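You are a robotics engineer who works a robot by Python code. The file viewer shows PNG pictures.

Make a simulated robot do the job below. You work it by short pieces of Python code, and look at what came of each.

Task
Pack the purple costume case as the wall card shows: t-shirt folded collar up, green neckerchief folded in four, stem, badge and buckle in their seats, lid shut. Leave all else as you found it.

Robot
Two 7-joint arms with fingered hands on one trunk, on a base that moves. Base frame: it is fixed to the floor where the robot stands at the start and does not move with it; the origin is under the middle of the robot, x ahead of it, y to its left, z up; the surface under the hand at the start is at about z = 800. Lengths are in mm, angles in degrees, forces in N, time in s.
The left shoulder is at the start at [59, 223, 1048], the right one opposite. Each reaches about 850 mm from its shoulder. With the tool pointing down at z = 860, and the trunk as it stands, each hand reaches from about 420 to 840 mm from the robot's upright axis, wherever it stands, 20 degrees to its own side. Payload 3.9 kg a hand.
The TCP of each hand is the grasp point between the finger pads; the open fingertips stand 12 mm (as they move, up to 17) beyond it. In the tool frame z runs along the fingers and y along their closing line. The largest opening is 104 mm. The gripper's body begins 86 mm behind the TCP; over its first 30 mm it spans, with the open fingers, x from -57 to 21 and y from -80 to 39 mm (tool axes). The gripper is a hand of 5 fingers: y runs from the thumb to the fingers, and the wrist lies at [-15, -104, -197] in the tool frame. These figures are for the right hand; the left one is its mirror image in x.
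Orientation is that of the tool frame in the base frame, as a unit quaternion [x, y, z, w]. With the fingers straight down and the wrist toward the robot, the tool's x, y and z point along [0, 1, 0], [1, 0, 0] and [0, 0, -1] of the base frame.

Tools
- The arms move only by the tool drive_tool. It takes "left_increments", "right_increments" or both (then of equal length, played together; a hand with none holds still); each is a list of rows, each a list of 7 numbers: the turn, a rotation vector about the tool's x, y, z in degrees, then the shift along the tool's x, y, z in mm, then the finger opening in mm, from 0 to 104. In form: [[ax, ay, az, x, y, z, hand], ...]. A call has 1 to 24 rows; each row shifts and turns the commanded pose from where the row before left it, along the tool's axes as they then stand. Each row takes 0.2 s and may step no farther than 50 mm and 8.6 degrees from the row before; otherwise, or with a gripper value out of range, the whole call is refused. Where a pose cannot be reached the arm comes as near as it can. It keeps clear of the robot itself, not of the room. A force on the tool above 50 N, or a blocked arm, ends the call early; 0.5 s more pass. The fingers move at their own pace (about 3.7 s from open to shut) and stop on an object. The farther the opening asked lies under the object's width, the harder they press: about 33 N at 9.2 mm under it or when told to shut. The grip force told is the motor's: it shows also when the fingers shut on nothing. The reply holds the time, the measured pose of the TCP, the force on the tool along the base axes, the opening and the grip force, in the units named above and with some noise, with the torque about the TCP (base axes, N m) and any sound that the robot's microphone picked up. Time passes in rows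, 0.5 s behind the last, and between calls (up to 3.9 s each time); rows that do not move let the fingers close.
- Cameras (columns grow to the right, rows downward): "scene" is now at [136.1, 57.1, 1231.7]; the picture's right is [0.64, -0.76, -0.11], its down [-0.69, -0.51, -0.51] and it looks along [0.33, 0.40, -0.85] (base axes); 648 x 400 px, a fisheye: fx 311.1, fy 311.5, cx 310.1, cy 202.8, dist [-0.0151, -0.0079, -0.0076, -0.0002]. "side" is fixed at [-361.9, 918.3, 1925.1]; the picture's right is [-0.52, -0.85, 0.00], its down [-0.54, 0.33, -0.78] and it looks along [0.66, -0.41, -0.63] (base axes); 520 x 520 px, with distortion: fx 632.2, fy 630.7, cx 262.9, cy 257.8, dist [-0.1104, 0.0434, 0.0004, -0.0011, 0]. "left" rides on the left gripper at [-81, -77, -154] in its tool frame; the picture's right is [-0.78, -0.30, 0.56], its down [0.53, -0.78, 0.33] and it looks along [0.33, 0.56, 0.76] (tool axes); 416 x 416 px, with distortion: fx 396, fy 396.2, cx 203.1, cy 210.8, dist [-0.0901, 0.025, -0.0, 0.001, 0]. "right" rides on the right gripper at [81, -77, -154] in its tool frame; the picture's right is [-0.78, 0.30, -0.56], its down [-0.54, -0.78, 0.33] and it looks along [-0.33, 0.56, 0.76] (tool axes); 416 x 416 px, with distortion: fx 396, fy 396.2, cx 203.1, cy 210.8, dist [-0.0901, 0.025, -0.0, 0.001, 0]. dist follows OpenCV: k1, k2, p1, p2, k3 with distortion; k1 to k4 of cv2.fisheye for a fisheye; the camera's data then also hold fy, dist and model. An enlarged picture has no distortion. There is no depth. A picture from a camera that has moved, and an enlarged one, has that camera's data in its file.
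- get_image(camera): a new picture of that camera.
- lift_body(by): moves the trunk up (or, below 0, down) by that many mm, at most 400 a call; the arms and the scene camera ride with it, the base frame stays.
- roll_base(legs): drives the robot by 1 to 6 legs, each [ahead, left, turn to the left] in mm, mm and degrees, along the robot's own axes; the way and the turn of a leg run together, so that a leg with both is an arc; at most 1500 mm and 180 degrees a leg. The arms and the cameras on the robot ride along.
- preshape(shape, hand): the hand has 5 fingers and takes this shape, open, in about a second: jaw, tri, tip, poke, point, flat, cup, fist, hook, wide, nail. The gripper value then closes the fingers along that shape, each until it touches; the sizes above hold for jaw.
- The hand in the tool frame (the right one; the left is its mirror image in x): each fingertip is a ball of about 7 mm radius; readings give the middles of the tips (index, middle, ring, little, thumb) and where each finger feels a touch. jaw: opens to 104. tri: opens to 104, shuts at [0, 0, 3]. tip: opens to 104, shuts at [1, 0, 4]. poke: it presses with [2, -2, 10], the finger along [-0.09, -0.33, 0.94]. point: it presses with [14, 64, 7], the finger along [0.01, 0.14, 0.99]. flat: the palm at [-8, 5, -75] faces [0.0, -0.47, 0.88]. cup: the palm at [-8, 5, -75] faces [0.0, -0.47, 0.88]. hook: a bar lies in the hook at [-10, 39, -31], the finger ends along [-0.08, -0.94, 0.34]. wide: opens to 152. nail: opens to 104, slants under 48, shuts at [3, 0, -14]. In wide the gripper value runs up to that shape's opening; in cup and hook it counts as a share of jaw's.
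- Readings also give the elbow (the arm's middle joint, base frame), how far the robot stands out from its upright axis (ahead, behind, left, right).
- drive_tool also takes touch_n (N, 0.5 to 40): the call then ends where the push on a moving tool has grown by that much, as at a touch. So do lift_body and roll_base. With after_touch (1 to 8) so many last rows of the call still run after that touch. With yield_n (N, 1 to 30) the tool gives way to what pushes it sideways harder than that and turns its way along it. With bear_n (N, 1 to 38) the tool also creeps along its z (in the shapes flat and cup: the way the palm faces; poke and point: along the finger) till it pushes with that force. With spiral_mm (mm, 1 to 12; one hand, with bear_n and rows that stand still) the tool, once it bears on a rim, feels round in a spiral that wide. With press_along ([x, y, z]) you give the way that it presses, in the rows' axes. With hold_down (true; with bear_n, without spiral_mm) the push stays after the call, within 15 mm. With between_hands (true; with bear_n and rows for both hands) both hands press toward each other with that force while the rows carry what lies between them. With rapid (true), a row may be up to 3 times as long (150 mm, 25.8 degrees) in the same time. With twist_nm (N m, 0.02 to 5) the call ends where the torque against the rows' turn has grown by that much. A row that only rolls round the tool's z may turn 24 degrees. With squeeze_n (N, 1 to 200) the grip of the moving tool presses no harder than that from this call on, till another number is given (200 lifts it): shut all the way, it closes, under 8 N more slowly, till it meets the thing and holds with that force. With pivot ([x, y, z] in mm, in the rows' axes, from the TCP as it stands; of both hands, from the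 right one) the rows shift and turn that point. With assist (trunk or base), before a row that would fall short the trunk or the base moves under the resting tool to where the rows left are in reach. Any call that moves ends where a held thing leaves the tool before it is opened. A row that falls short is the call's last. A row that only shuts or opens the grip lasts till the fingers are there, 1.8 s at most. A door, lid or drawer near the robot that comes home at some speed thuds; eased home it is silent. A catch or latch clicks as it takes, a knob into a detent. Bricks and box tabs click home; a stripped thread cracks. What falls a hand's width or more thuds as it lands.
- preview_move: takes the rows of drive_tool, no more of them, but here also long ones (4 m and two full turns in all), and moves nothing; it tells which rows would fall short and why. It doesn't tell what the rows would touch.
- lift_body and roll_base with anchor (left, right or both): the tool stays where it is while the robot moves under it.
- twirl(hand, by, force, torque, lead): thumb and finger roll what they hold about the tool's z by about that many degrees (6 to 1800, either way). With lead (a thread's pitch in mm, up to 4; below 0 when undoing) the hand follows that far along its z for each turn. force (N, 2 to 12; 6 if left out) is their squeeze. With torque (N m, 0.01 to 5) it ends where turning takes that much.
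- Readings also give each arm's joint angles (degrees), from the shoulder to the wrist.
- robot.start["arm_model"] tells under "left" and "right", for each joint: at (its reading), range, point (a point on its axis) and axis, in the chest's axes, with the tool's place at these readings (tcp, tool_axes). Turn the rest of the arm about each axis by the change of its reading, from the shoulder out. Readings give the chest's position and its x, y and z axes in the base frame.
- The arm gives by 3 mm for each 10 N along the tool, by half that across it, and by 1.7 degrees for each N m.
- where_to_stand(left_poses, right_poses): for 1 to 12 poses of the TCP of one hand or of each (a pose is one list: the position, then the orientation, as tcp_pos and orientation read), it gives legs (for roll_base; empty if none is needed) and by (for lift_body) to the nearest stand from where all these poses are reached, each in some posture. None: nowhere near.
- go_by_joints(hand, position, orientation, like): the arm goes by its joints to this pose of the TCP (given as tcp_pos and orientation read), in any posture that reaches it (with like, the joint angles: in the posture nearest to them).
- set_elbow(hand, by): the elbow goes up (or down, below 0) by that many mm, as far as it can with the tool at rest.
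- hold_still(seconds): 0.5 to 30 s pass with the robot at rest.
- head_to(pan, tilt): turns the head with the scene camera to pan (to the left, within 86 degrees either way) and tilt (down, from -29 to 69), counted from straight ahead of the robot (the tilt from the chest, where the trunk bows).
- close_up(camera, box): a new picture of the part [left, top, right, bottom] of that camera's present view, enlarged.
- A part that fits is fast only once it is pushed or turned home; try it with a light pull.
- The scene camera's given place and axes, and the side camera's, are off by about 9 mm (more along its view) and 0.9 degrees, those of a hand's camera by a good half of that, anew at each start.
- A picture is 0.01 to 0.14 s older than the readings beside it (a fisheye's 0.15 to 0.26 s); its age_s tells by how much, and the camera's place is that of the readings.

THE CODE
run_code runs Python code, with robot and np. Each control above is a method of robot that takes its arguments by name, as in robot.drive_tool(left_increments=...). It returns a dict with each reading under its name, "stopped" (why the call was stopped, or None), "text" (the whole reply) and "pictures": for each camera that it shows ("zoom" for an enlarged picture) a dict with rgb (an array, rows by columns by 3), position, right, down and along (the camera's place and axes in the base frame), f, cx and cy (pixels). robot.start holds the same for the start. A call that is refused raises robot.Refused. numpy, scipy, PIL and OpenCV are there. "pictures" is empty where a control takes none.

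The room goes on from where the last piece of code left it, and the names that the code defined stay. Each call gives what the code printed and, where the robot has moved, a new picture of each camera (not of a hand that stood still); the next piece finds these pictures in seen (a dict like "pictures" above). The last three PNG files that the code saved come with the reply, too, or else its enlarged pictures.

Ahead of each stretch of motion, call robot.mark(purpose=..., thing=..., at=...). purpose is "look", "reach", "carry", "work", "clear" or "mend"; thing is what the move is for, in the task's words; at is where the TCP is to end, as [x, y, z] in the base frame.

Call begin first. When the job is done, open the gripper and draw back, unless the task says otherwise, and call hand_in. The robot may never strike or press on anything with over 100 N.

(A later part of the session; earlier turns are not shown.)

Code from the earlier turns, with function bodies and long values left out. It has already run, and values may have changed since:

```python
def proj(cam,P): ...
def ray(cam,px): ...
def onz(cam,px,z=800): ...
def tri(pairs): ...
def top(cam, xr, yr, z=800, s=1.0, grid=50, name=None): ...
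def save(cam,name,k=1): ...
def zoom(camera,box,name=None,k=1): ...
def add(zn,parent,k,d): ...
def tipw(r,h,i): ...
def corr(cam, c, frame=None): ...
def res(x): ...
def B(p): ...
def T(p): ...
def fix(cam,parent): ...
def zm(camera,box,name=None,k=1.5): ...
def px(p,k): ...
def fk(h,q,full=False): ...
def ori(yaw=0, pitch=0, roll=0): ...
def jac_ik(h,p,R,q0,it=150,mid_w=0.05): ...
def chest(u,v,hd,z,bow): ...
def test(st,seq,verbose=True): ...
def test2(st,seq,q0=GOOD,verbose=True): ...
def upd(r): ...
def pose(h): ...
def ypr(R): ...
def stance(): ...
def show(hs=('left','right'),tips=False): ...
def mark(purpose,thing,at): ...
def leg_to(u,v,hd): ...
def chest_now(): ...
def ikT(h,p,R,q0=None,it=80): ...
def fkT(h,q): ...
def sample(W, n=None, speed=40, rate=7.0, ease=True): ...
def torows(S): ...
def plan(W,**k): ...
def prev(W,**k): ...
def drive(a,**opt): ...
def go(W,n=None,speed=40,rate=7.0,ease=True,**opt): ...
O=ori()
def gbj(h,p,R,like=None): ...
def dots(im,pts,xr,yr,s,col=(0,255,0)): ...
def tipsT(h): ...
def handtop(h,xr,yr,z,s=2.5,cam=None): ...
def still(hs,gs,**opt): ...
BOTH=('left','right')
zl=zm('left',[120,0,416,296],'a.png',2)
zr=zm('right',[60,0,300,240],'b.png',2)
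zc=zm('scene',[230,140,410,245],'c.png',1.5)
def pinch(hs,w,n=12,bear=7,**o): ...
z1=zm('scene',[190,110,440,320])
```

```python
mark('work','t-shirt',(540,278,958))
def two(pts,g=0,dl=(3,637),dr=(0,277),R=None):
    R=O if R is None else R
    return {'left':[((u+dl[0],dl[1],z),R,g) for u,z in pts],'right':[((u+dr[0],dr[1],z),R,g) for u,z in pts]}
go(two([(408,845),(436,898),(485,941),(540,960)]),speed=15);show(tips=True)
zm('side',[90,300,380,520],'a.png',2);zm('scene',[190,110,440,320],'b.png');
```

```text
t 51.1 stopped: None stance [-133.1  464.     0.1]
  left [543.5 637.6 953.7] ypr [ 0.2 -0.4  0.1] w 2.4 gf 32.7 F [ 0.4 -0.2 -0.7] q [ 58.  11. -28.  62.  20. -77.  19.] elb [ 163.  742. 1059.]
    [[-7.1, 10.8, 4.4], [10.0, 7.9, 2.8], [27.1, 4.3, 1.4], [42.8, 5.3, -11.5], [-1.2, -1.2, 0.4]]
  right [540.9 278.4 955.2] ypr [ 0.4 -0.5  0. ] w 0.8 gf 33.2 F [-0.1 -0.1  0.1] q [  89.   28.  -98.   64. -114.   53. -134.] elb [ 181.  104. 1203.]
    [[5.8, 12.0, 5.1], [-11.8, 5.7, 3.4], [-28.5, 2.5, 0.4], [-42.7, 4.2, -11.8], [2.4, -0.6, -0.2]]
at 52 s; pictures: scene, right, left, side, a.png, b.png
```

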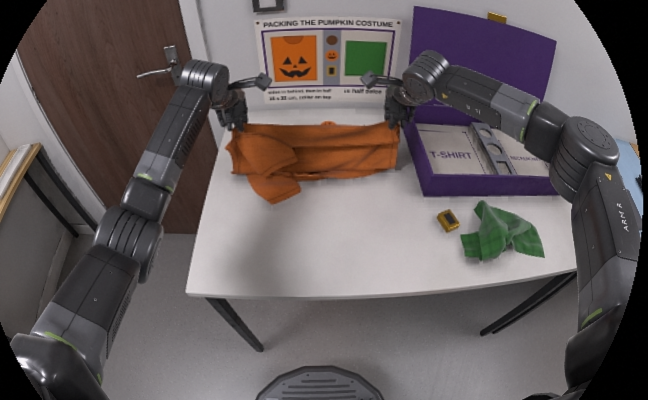

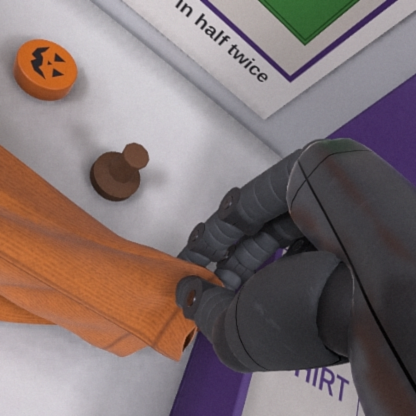

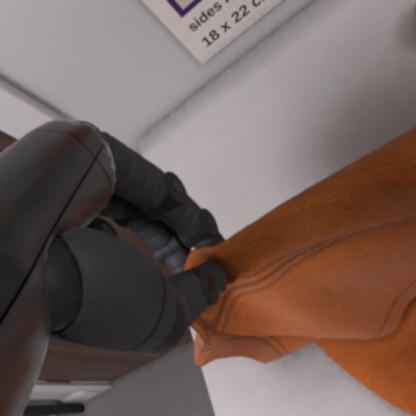

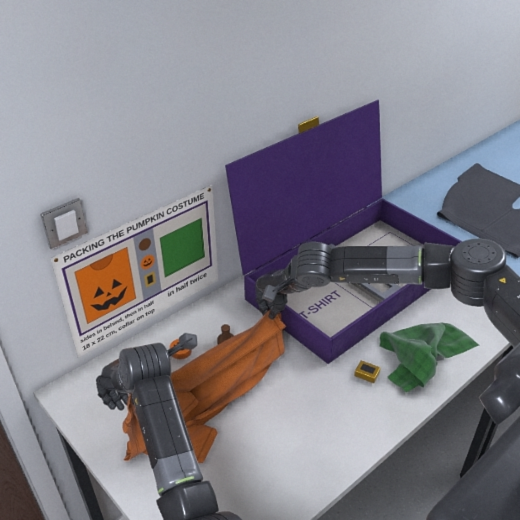

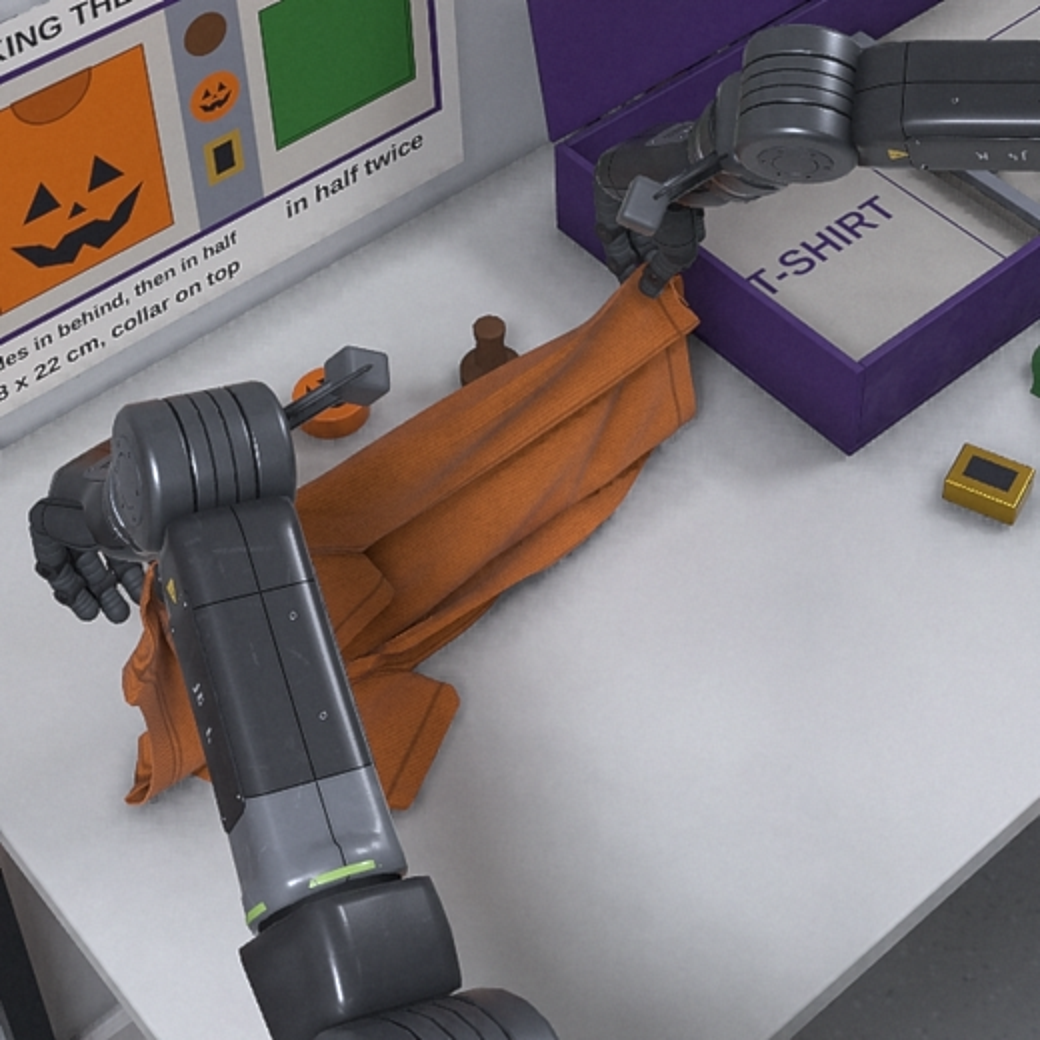

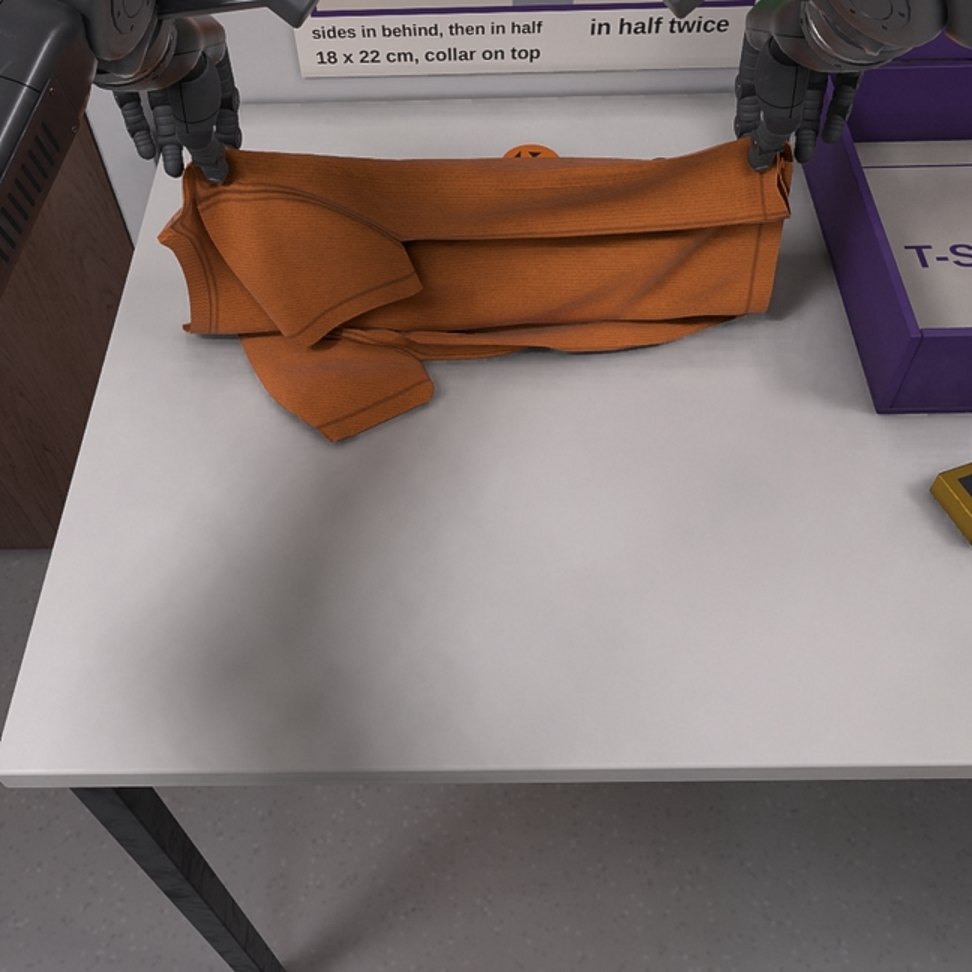

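```python
zc=zm('scene',[320,110,410,200],'a.png',1.5);zd=zm('side',[215,305,305,395],'b.png',2);ze=zm('scene',[215,110,325,220],'c.png',1.5)
```

```text
at 52 s; pictures: a.png, b.png, c.png
```

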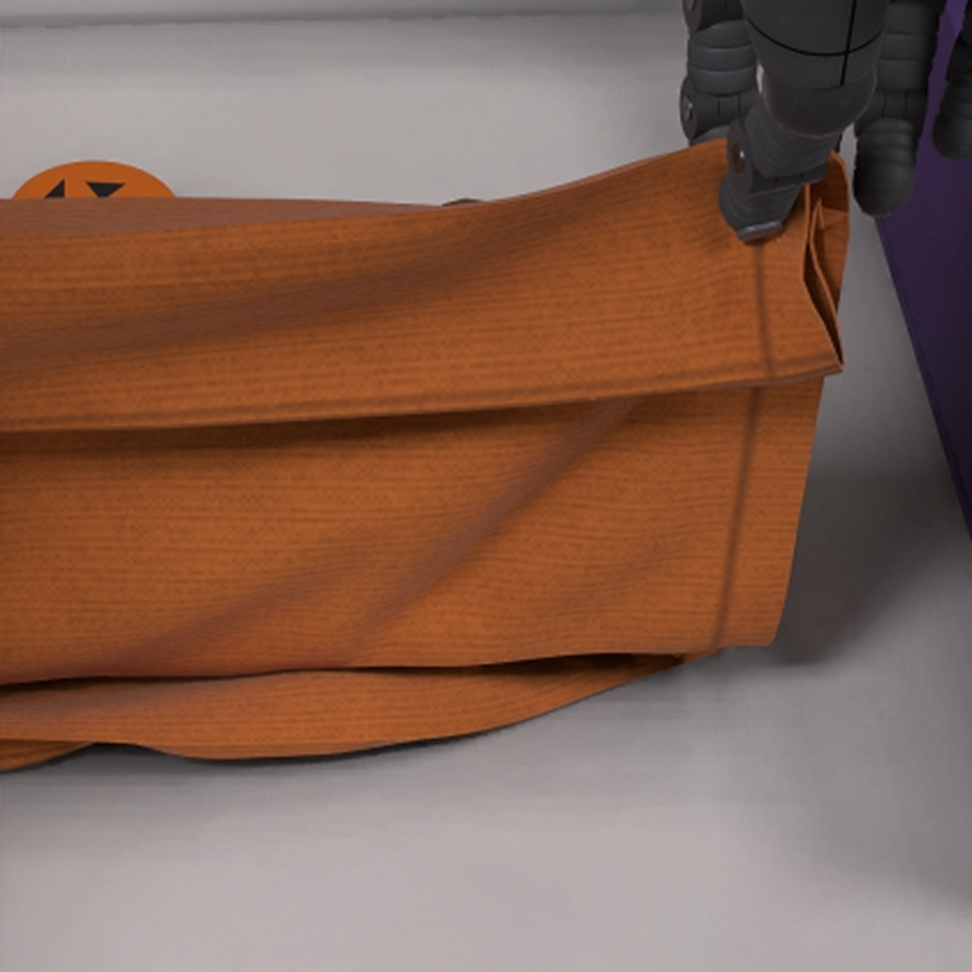

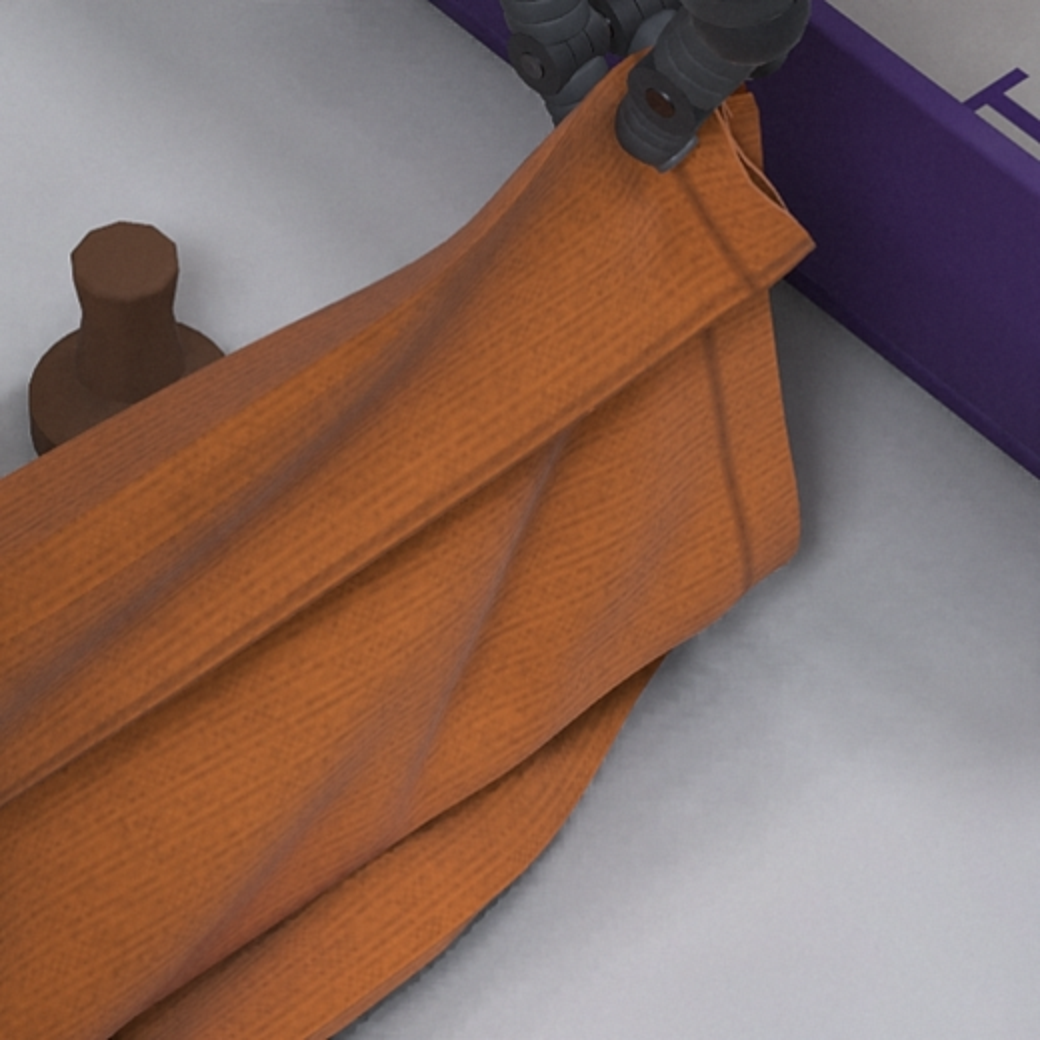

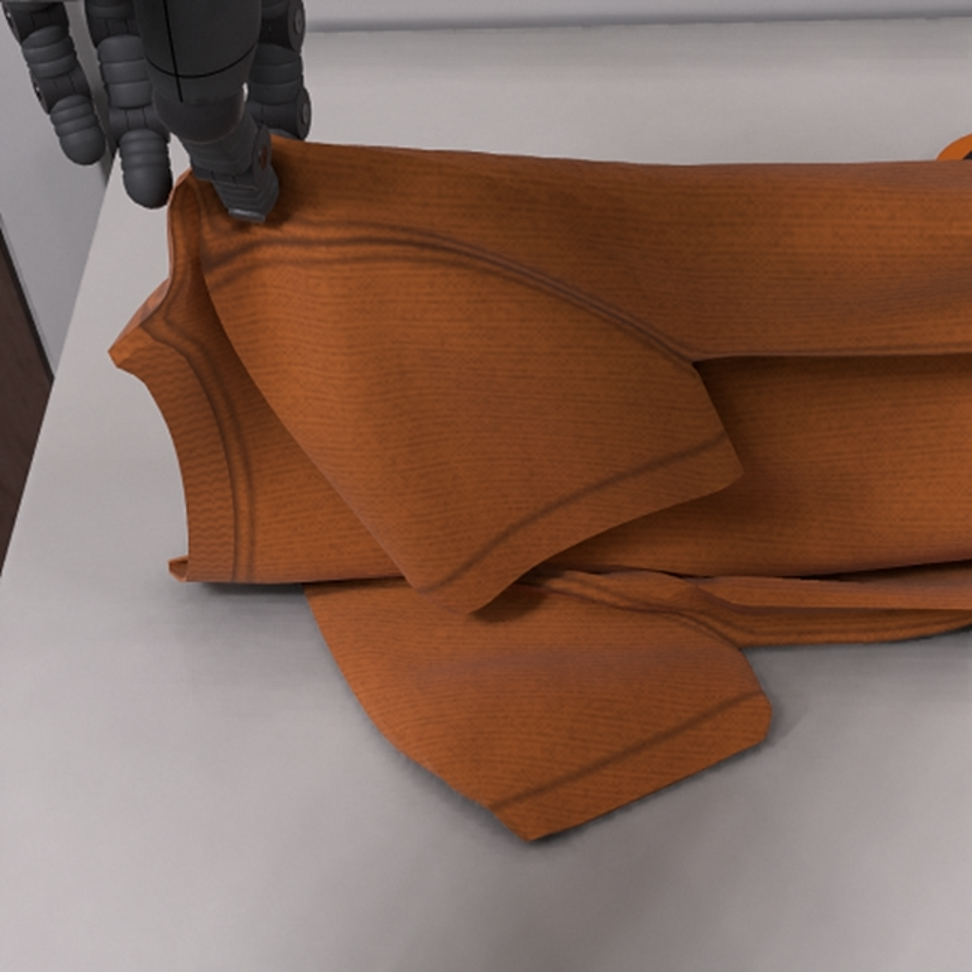

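```python
print(onz(ze,px((738,645),1.5),805),onz(ze,px((530,838),1.5),805),onz(zc,px((250,757),1.5),805))
W=two([(520,1005),(480,1062)])
prev(W,speed=15)
mark('mend','t-shirt',(480,277,1062))
go(W,speed=15);show(tips=True)
zm('side',[90,280,380,520],'a.png',2);zs2=zm('scene',[190,70,440,280],'b.png');
```

```text
[506.1 508.5 805. ] [432.1 568.  805. ] [511.2 385.6 805. ]
11 rows: every row is in reach
left fingertips at the last pose, as now bent (base frame): [[377.0, 706.0, 1057.0], [371.0, 722.0, 1059.0], [364.0, 739.0, 1061.0], [364.0, 755.0, 1074.0], [364.0, 710.0, 1062.0]]
right fingertips at the last pose, as now bent (base frame): [[435.0, 364.0, 1057.0], [432.0, 345.0, 1059.0], [431.0, 329.0, 1062.0], [435.0, 314.0, 1074.0], [423.0, 358.0, 1062.0]]
t 54.4 stopped: None stance [-133.1  464.     0.1]
  left [ 482.9  637.1 1062. ] ypr [-0.2 -0.2 -0.5] w 2.4 gf 33.0 F [ 0.1 -0.2 -0.5] q [ 60.  15. -25.  83.  23. -98.  22.] elb [ 166.  762. 1072.]
    [[-7.1, 10.8, 4.4], [10.0, 7.9, 2.8], [27.1, 4.3, 1.4], [42.8, 5.3, -11.5], [-1.2, -1.2, 0.4]]
  right [ 479.9  277.  1061.9] ypr [-0.2  0.1  0.1] w 0.8 gf 32.9 F [-0.3  0.2 -0.5] q [ 100.   38.  -96.   85. -112.   66. -127.] elb [ 151.   56. 1257.]
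    [[5.8, 12.0, 5.1], [-11.8, 5.7, 3.4], [-28.5, 2.5, 0.4], [-42.7, 4.2, -11.8], [2.4, -0.6, -0.2]]
at 55 s; pictures: scene, right, left, side, a.png, b.png
```

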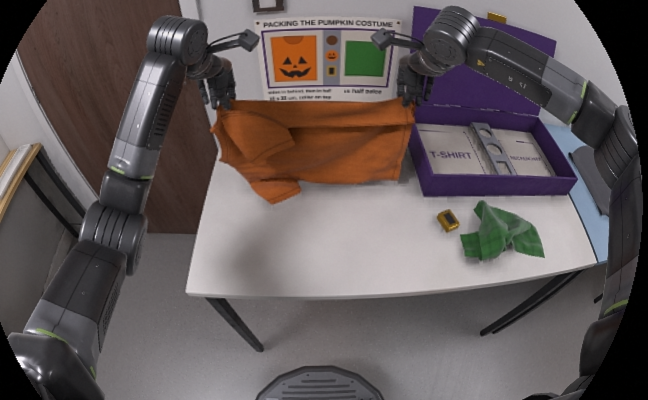

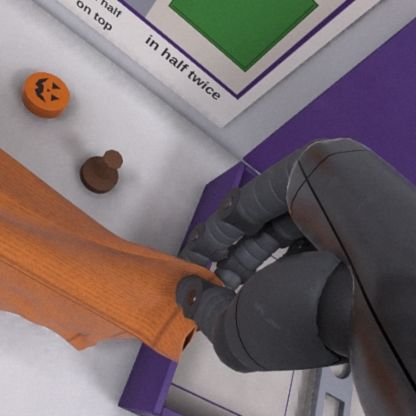

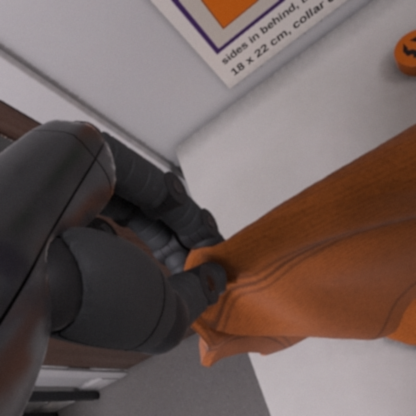

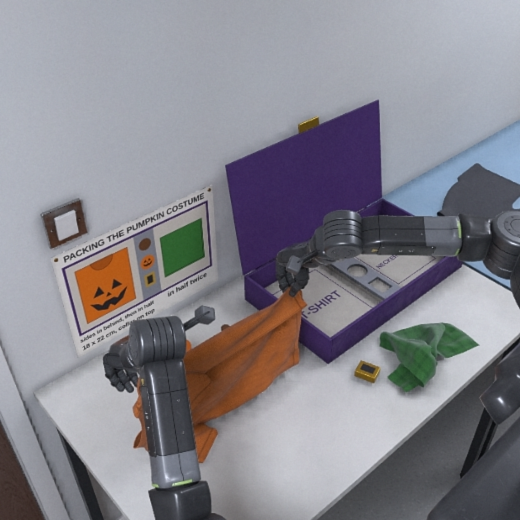

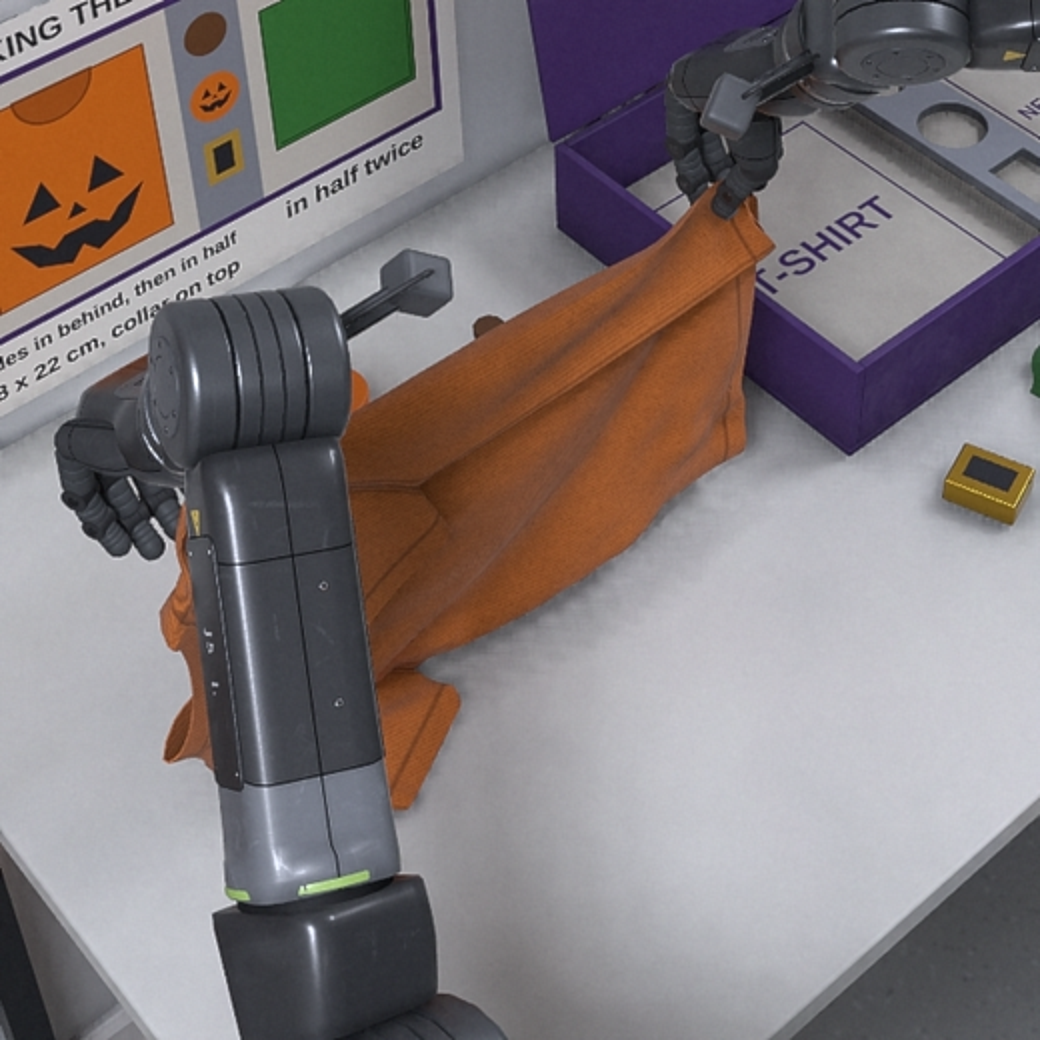

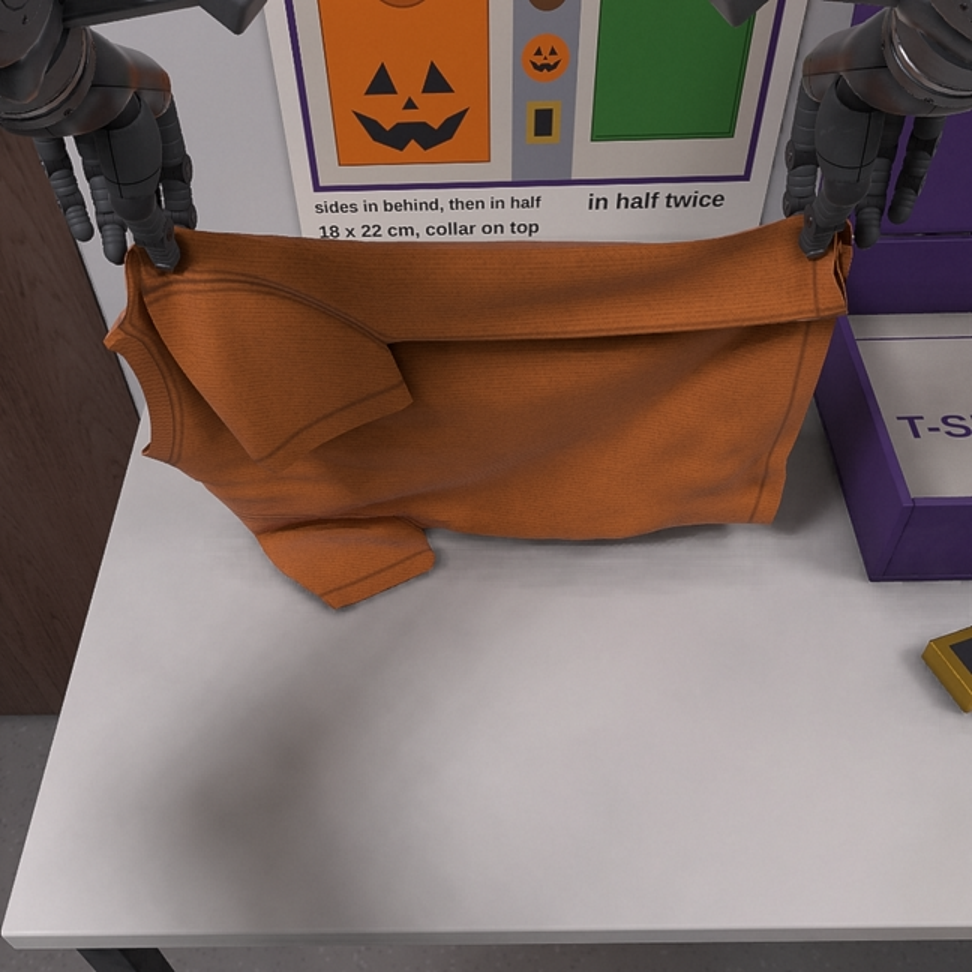

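```python
mark('work','t-shirt',(605,277,980))
go(two([(510,1044),(560,1013),(606,980)]),speed=12);show(tips=True)
zm('side',[90,280,380,520],'a.png',2);zs2=zm('scene',[190,70,440,280],'b.png');top(zs2,(350,700),(180,780),z=804,s=1.5,name='c.png');
```

```text
t 59.2 stopped: None stance [-133.1  464.     0.1]
  left [610.2 638.1 980.2] ypr [0.2 0.1 0.1] w 2.4 gf 32.9 F [ 0.  -0.3 -0.5] q [ 76.   3. -27.  27.  20. -62.  11.] elb [ 202.  693. 1150.]
    [[-7.1, 10.8, 4.4], [10.0, 7.9, 2.8], [27.1, 4.3, 1.4], [42.8, 5.3, -11.5], [-1.2, -1.2, 0.4]]
  right [606.  277.1 980. ] ypr [-0.1  0.3 -0.4] w 0.8 gf 32.6 F [-0.3  0.2  0. ] q [  88.   14.  -93.   33. -104.   51. -155.] elb [ 206.  182. 1201.]
    [[5.8, 12.0, 5.1], [-11.8, 5.7, 3.4], [-28.5, 2.5, 0.4], [-42.7, 4.2, -11.8], [2.4, -0.6, -0.2]]
at 59 s; pictures: scene, right, left, side, a.png, b.png, c.png
```

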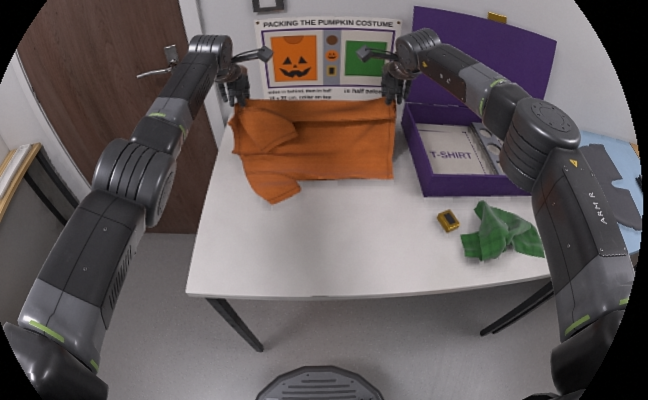

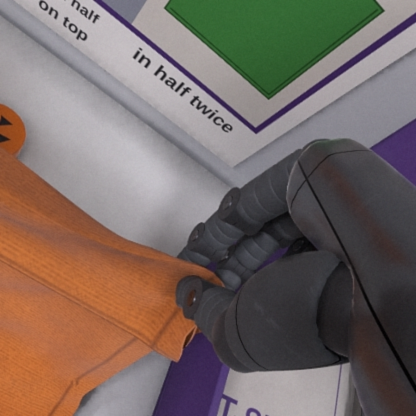

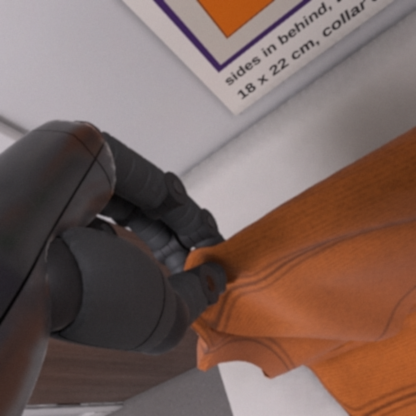

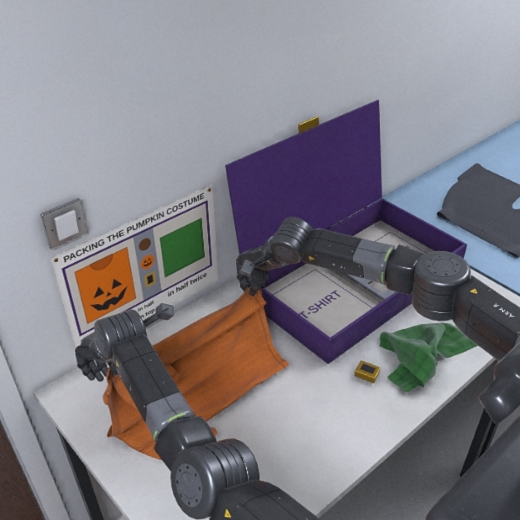

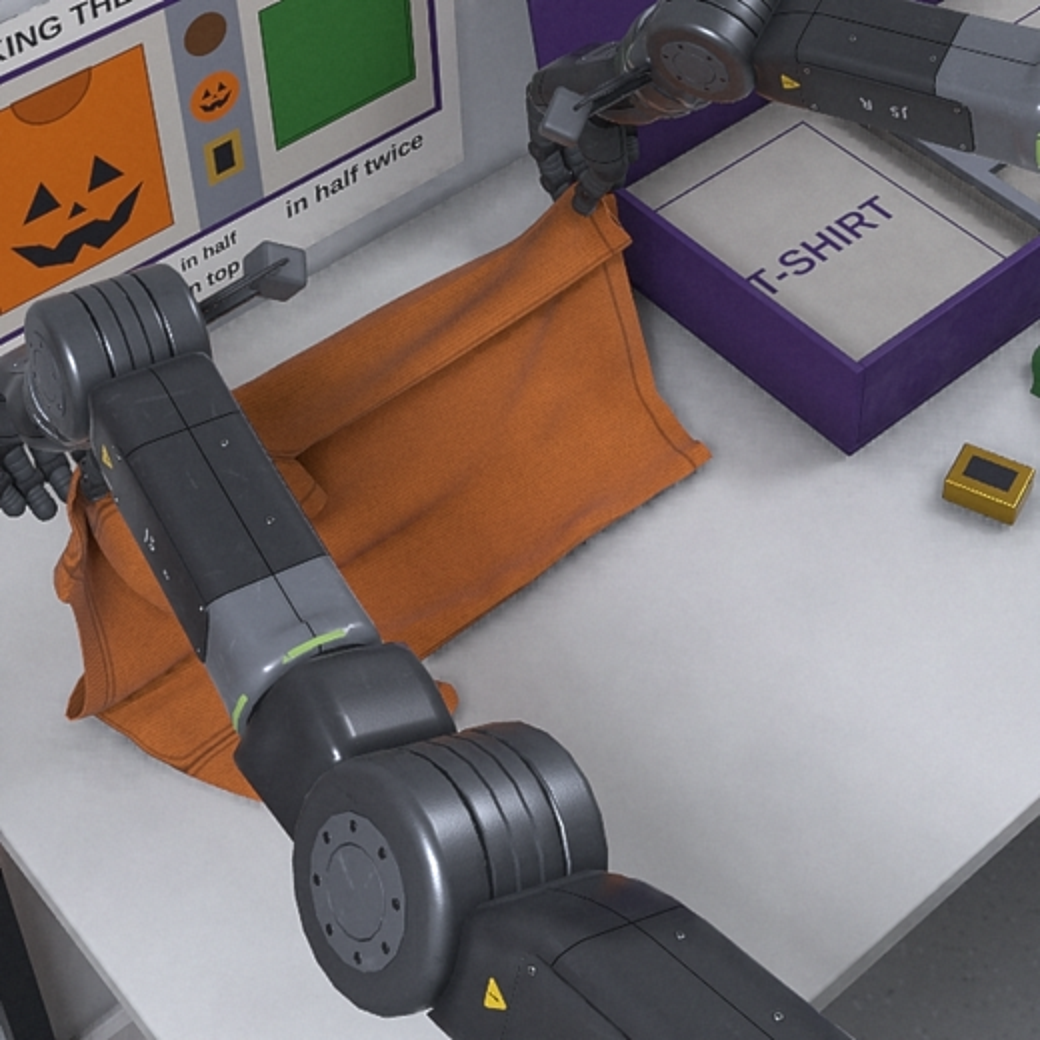

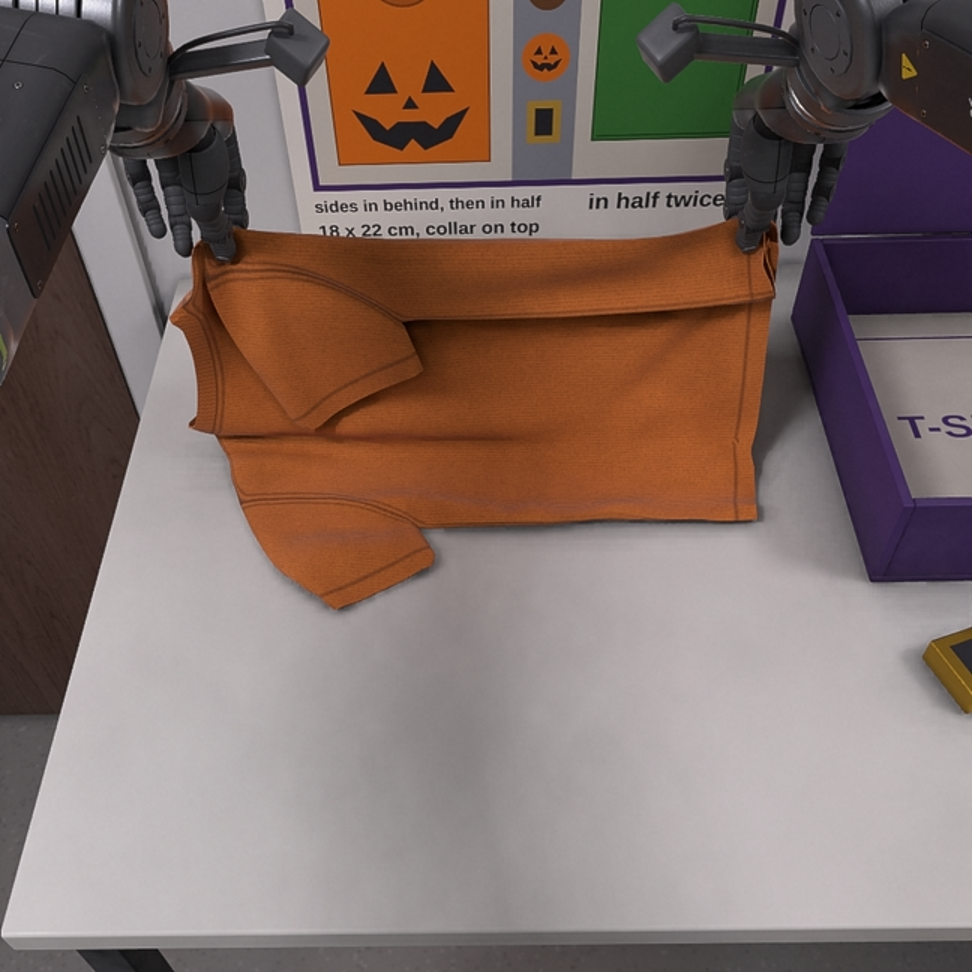

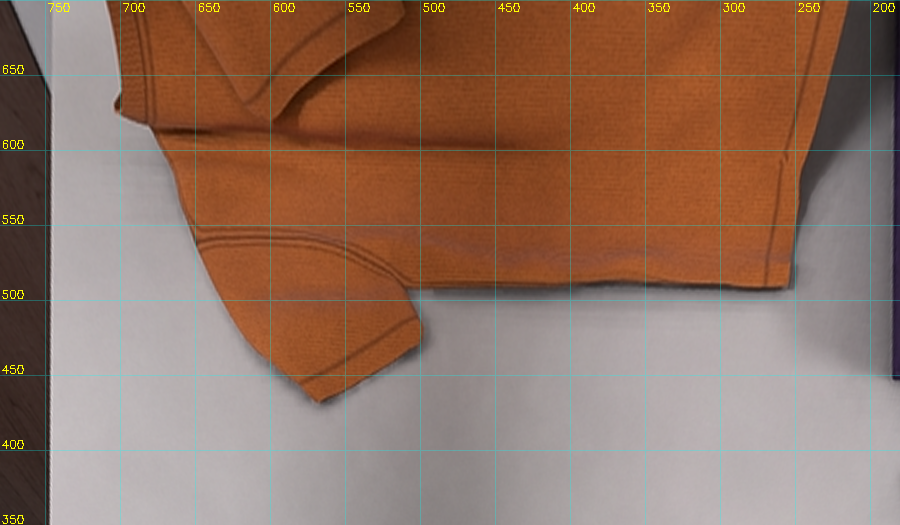

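```python
def two2(pts,g=0,dl=(3,637),dr=(0,277)):
    return {'left':[((u+dl[0],dl[1],z),ori(0,p),g) for u,z,p in pts],'right':[((u+dr[0],dr[1],z),ori(0,p),g) for u,z,p in pts]}
W=two2([(566,957,8),(525,922,17),(486,876,28),(457,841,36),(437,829,38),(418,824,38)])
r=prev(W,speed=14)
if 'every row is in reach' in r['text']:
    mark('work','t-shirt',(418,277,824))
    go(W,n=22);show(tips=True)
    zm('side',[90,300,380,520],'a.png',2);zs2=zm('scene',[190,110,440,320],'b.png');top(zs2,(300,700),(180,780),z=812,s=1.5,name='c.png');
```

```text
21 rows: right hand would fall short: row 11, 12, 13, 14, 15, 16, 17, 18, 19, 20 (row 11: joint 5 at its end (1 is at the shoulder); short by 5.0 mm and 1.0 degrees; another posture of the arm reaches the last pose; with assist the robot looks for a place from which the rows are in reach)
left fingertips at the last pose, as now bent (base frame): [[316.0, 696.0, 827.0], [310.0, 712.0, 827.0], [302.0, 728.0, 826.0], [293.0, 742.0, 838.0], [303.0, 699.0, 824.0]]
right fingertips at the last pose, as now bent (base frame): [[374.0, 353.0, 828.0], [371.0, 334.0, 826.0], [369.0, 318.0, 826.0], [366.0, 302.0, 837.0], [362.0, 347.0, 824.0]]
at 59 s; pictures: scene, side
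```

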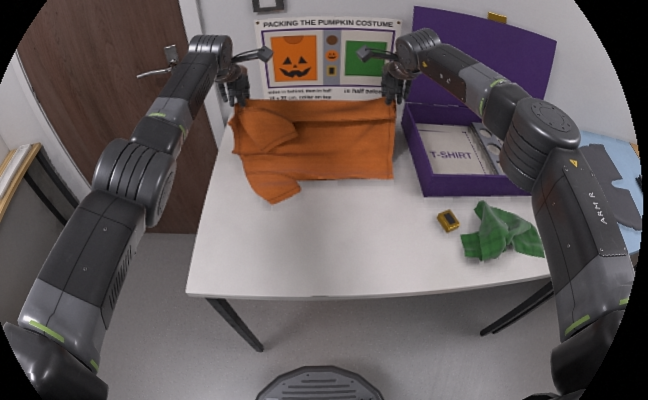

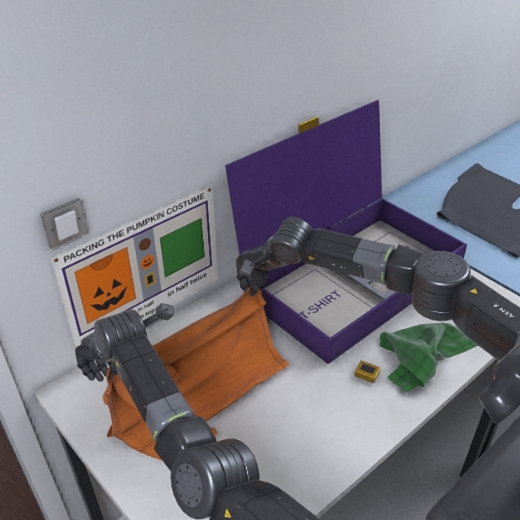

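```python
base=[(566,957,.2),(525,922,.45),(486,876,.75),(457,841,.95),(437,829,1),(418,824,1)]
for pm,yw,rl in [(30,0,0),(22,0,0),(35,15,0),(35,-15,0),(35,0,15),(35,0,-15),(30,25,0)]:
    Wr={'right':[((u,277,z),ori(yw*f,pm*f,rl*f),0) for u,z,f in base]}
    print(pm,yw,rl,robot.preview_move(**plan(Wr,n=22))['text'].split('\n')[0][:170])
```

```text
30 0 0 right hand would fall short: row 13, 14, 15, 16, 17, 18, 19, 20, 21 (row 13: joint 5 at its end (1 is at the shoulder); short by 4.0 mm and 1.0 degrees; another posture o
22 0 0 right hand would fall short: row 16, 17, 18, 19, 21 (row 16: joint 5 at its end (1 is at the shoulder); short by 11.0 mm and 1.0 degrees; another posture of the arm reach
35 15 0 every row is in reach
35 -15 0 right hand would fall short: row 16, 18, 20 (row 16: joint 3, 5 at its end (1 is at the shoulder); short by 14.0 mm and 2.0 degrees; another posture of the arm reaches th
35 0 15 right hand would fall short: row 13, 14, 15, 16 (row 13: joint 5 at its end (1 is at the shoulder); short by 8.0 mm and 2.0 degrees; another posture of the arm reaches th
35 0 -15 right hand would fall short: row 15, 16, 17, 18, 20 (row 15: joint 3, 5 at its end (1 is at the shoulder); short by 11.0 mm and 2.0 degrees; another posture of the arm re
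30 25 0 every row is in reach
at 59 s; pictures: scene, side
```

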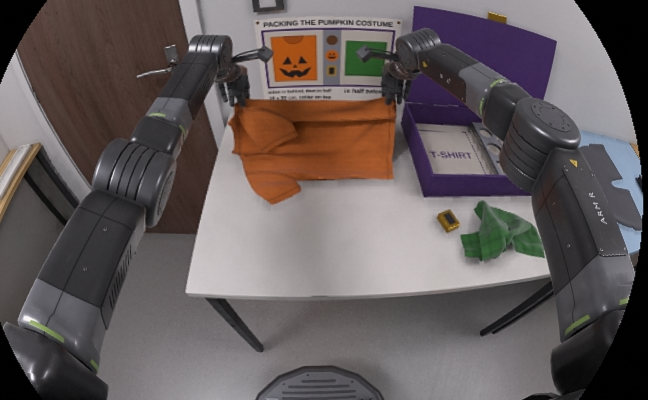

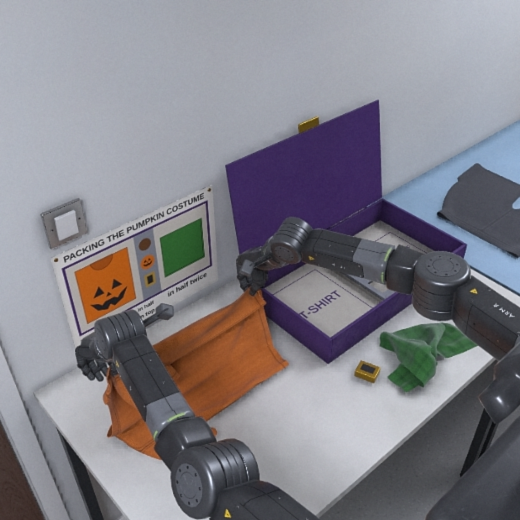

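```python
W={'left':[((u+3,637,z),ori(0,35*f),0) for u,z,f in base],'right':[((u,277,z),ori(15*f,35*f),0) for u,z,f in base]}
r=robot.preview_move(**plan(W,n=22));print(r['text'][:100])
if 'every row is in reach' in r['text']:
    mark('work','t-shirt',(418,277,824))
    go(W,n=22);show(tips=True)
    zm('side',[90,300,380,520],'a.png',2);zs2=zm('scene',[190,110,440,320],'b.png');top(zs2,(300,700),(180,780),z=812,s=1.5,name='c.png');
```

```text
every row is in reach
left fingertips at the last pose, as now bent (base frame): [[316.0, 696.0, 82
t 65.8 stopped: None stance [-133.1  464.     0.1]
  left [420.6 636.9 824.4] ypr [-0.2 34.9  0.3] w 2.2 gf 32.9 F [-0.1 -0.2 -0.3] q [  9.  16. -24.  97. -25. -35.  45.] elb [-56. 770. 907.]
    [[-6.5, 11.7, 3.9], [10.0, 7.9, 2.8], [27.1, 4.3, 1.4], [43.3, 4.9, -12.9], [-1.1, -0.1, 0.0]]
  right [417.4 276.6 824.6] ypr [15.  34.7  0.5] w 0.4 gf 32.7 F [0.  0.2 0.2] q [   8.   22.  -17.   96. -163.   24. -173.] elb [-60. 122. 917.]
    [[5.7, 13.8, 5.1], [-11.8, 5.7, 3.4], [-28.5, 2.5, 0.4], [-42.7, 4.2, -11.8], [2.1, 0.4, -0.2]]
at 66 s; pictures: scene, right, left, side, a.png, b.png, c.png
```

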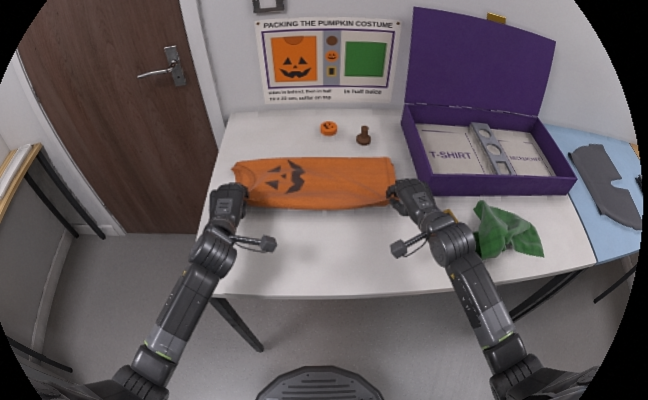

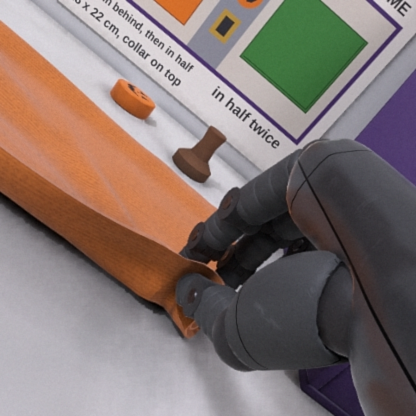

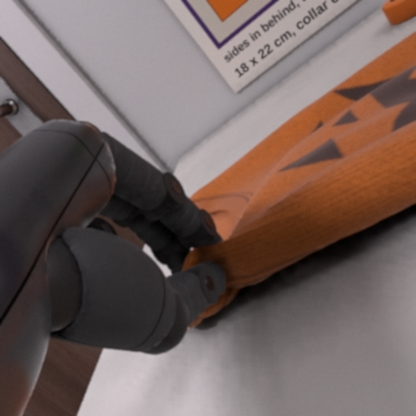

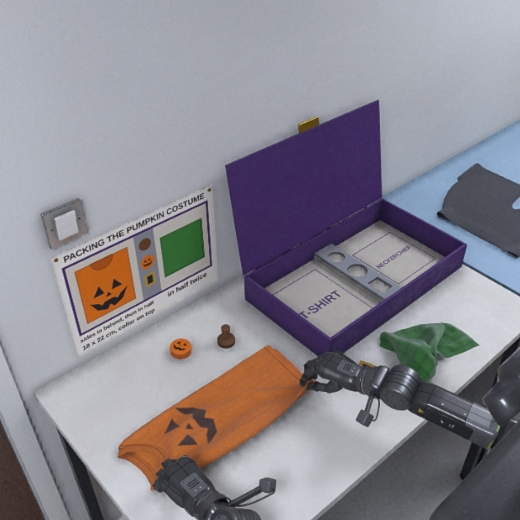

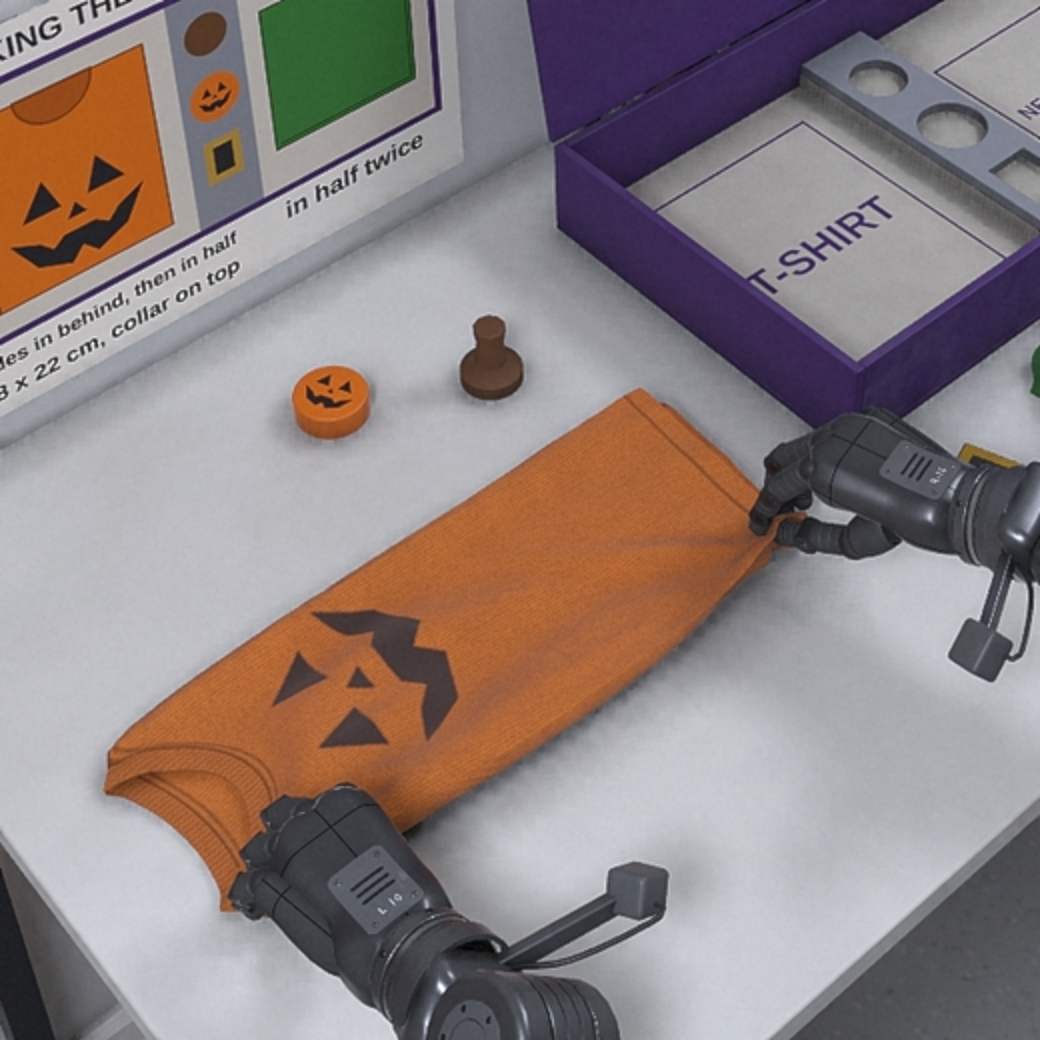

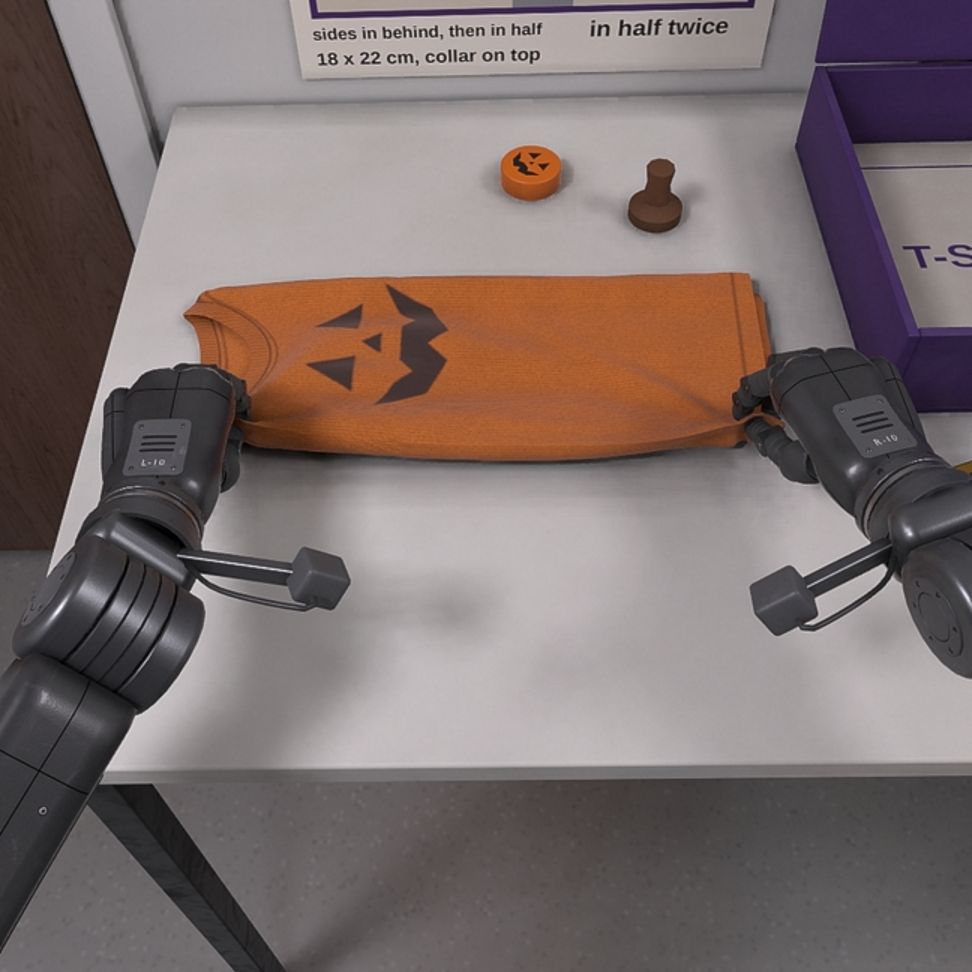

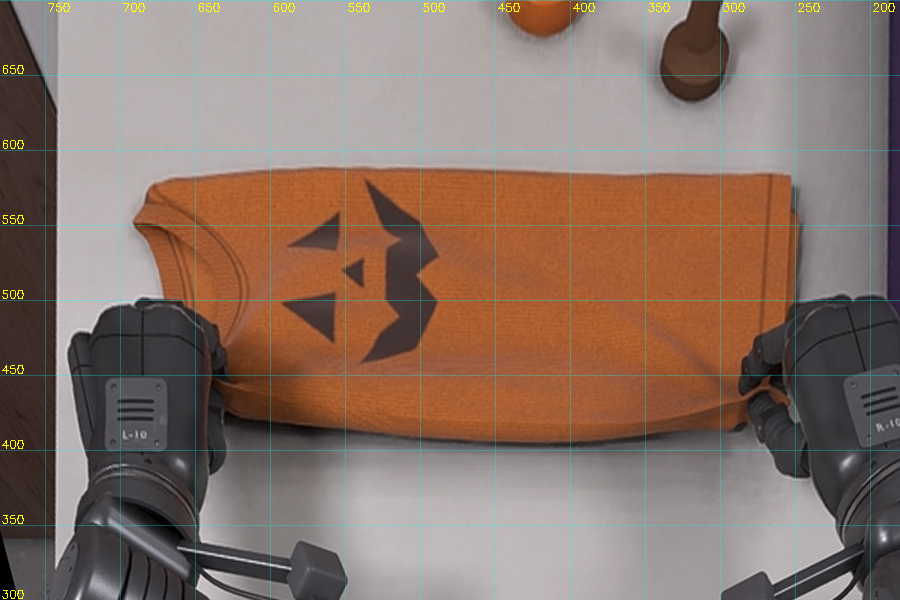

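```python
zm('right',[90,210,250,370],'a.png',2);zm('left',[150,200,330,380],'b.png',2);zm('scene',[360,170,420,230],'c.png',1.5);
```

```text
at 66 s; pictures: a.png, b.png, c.png
```

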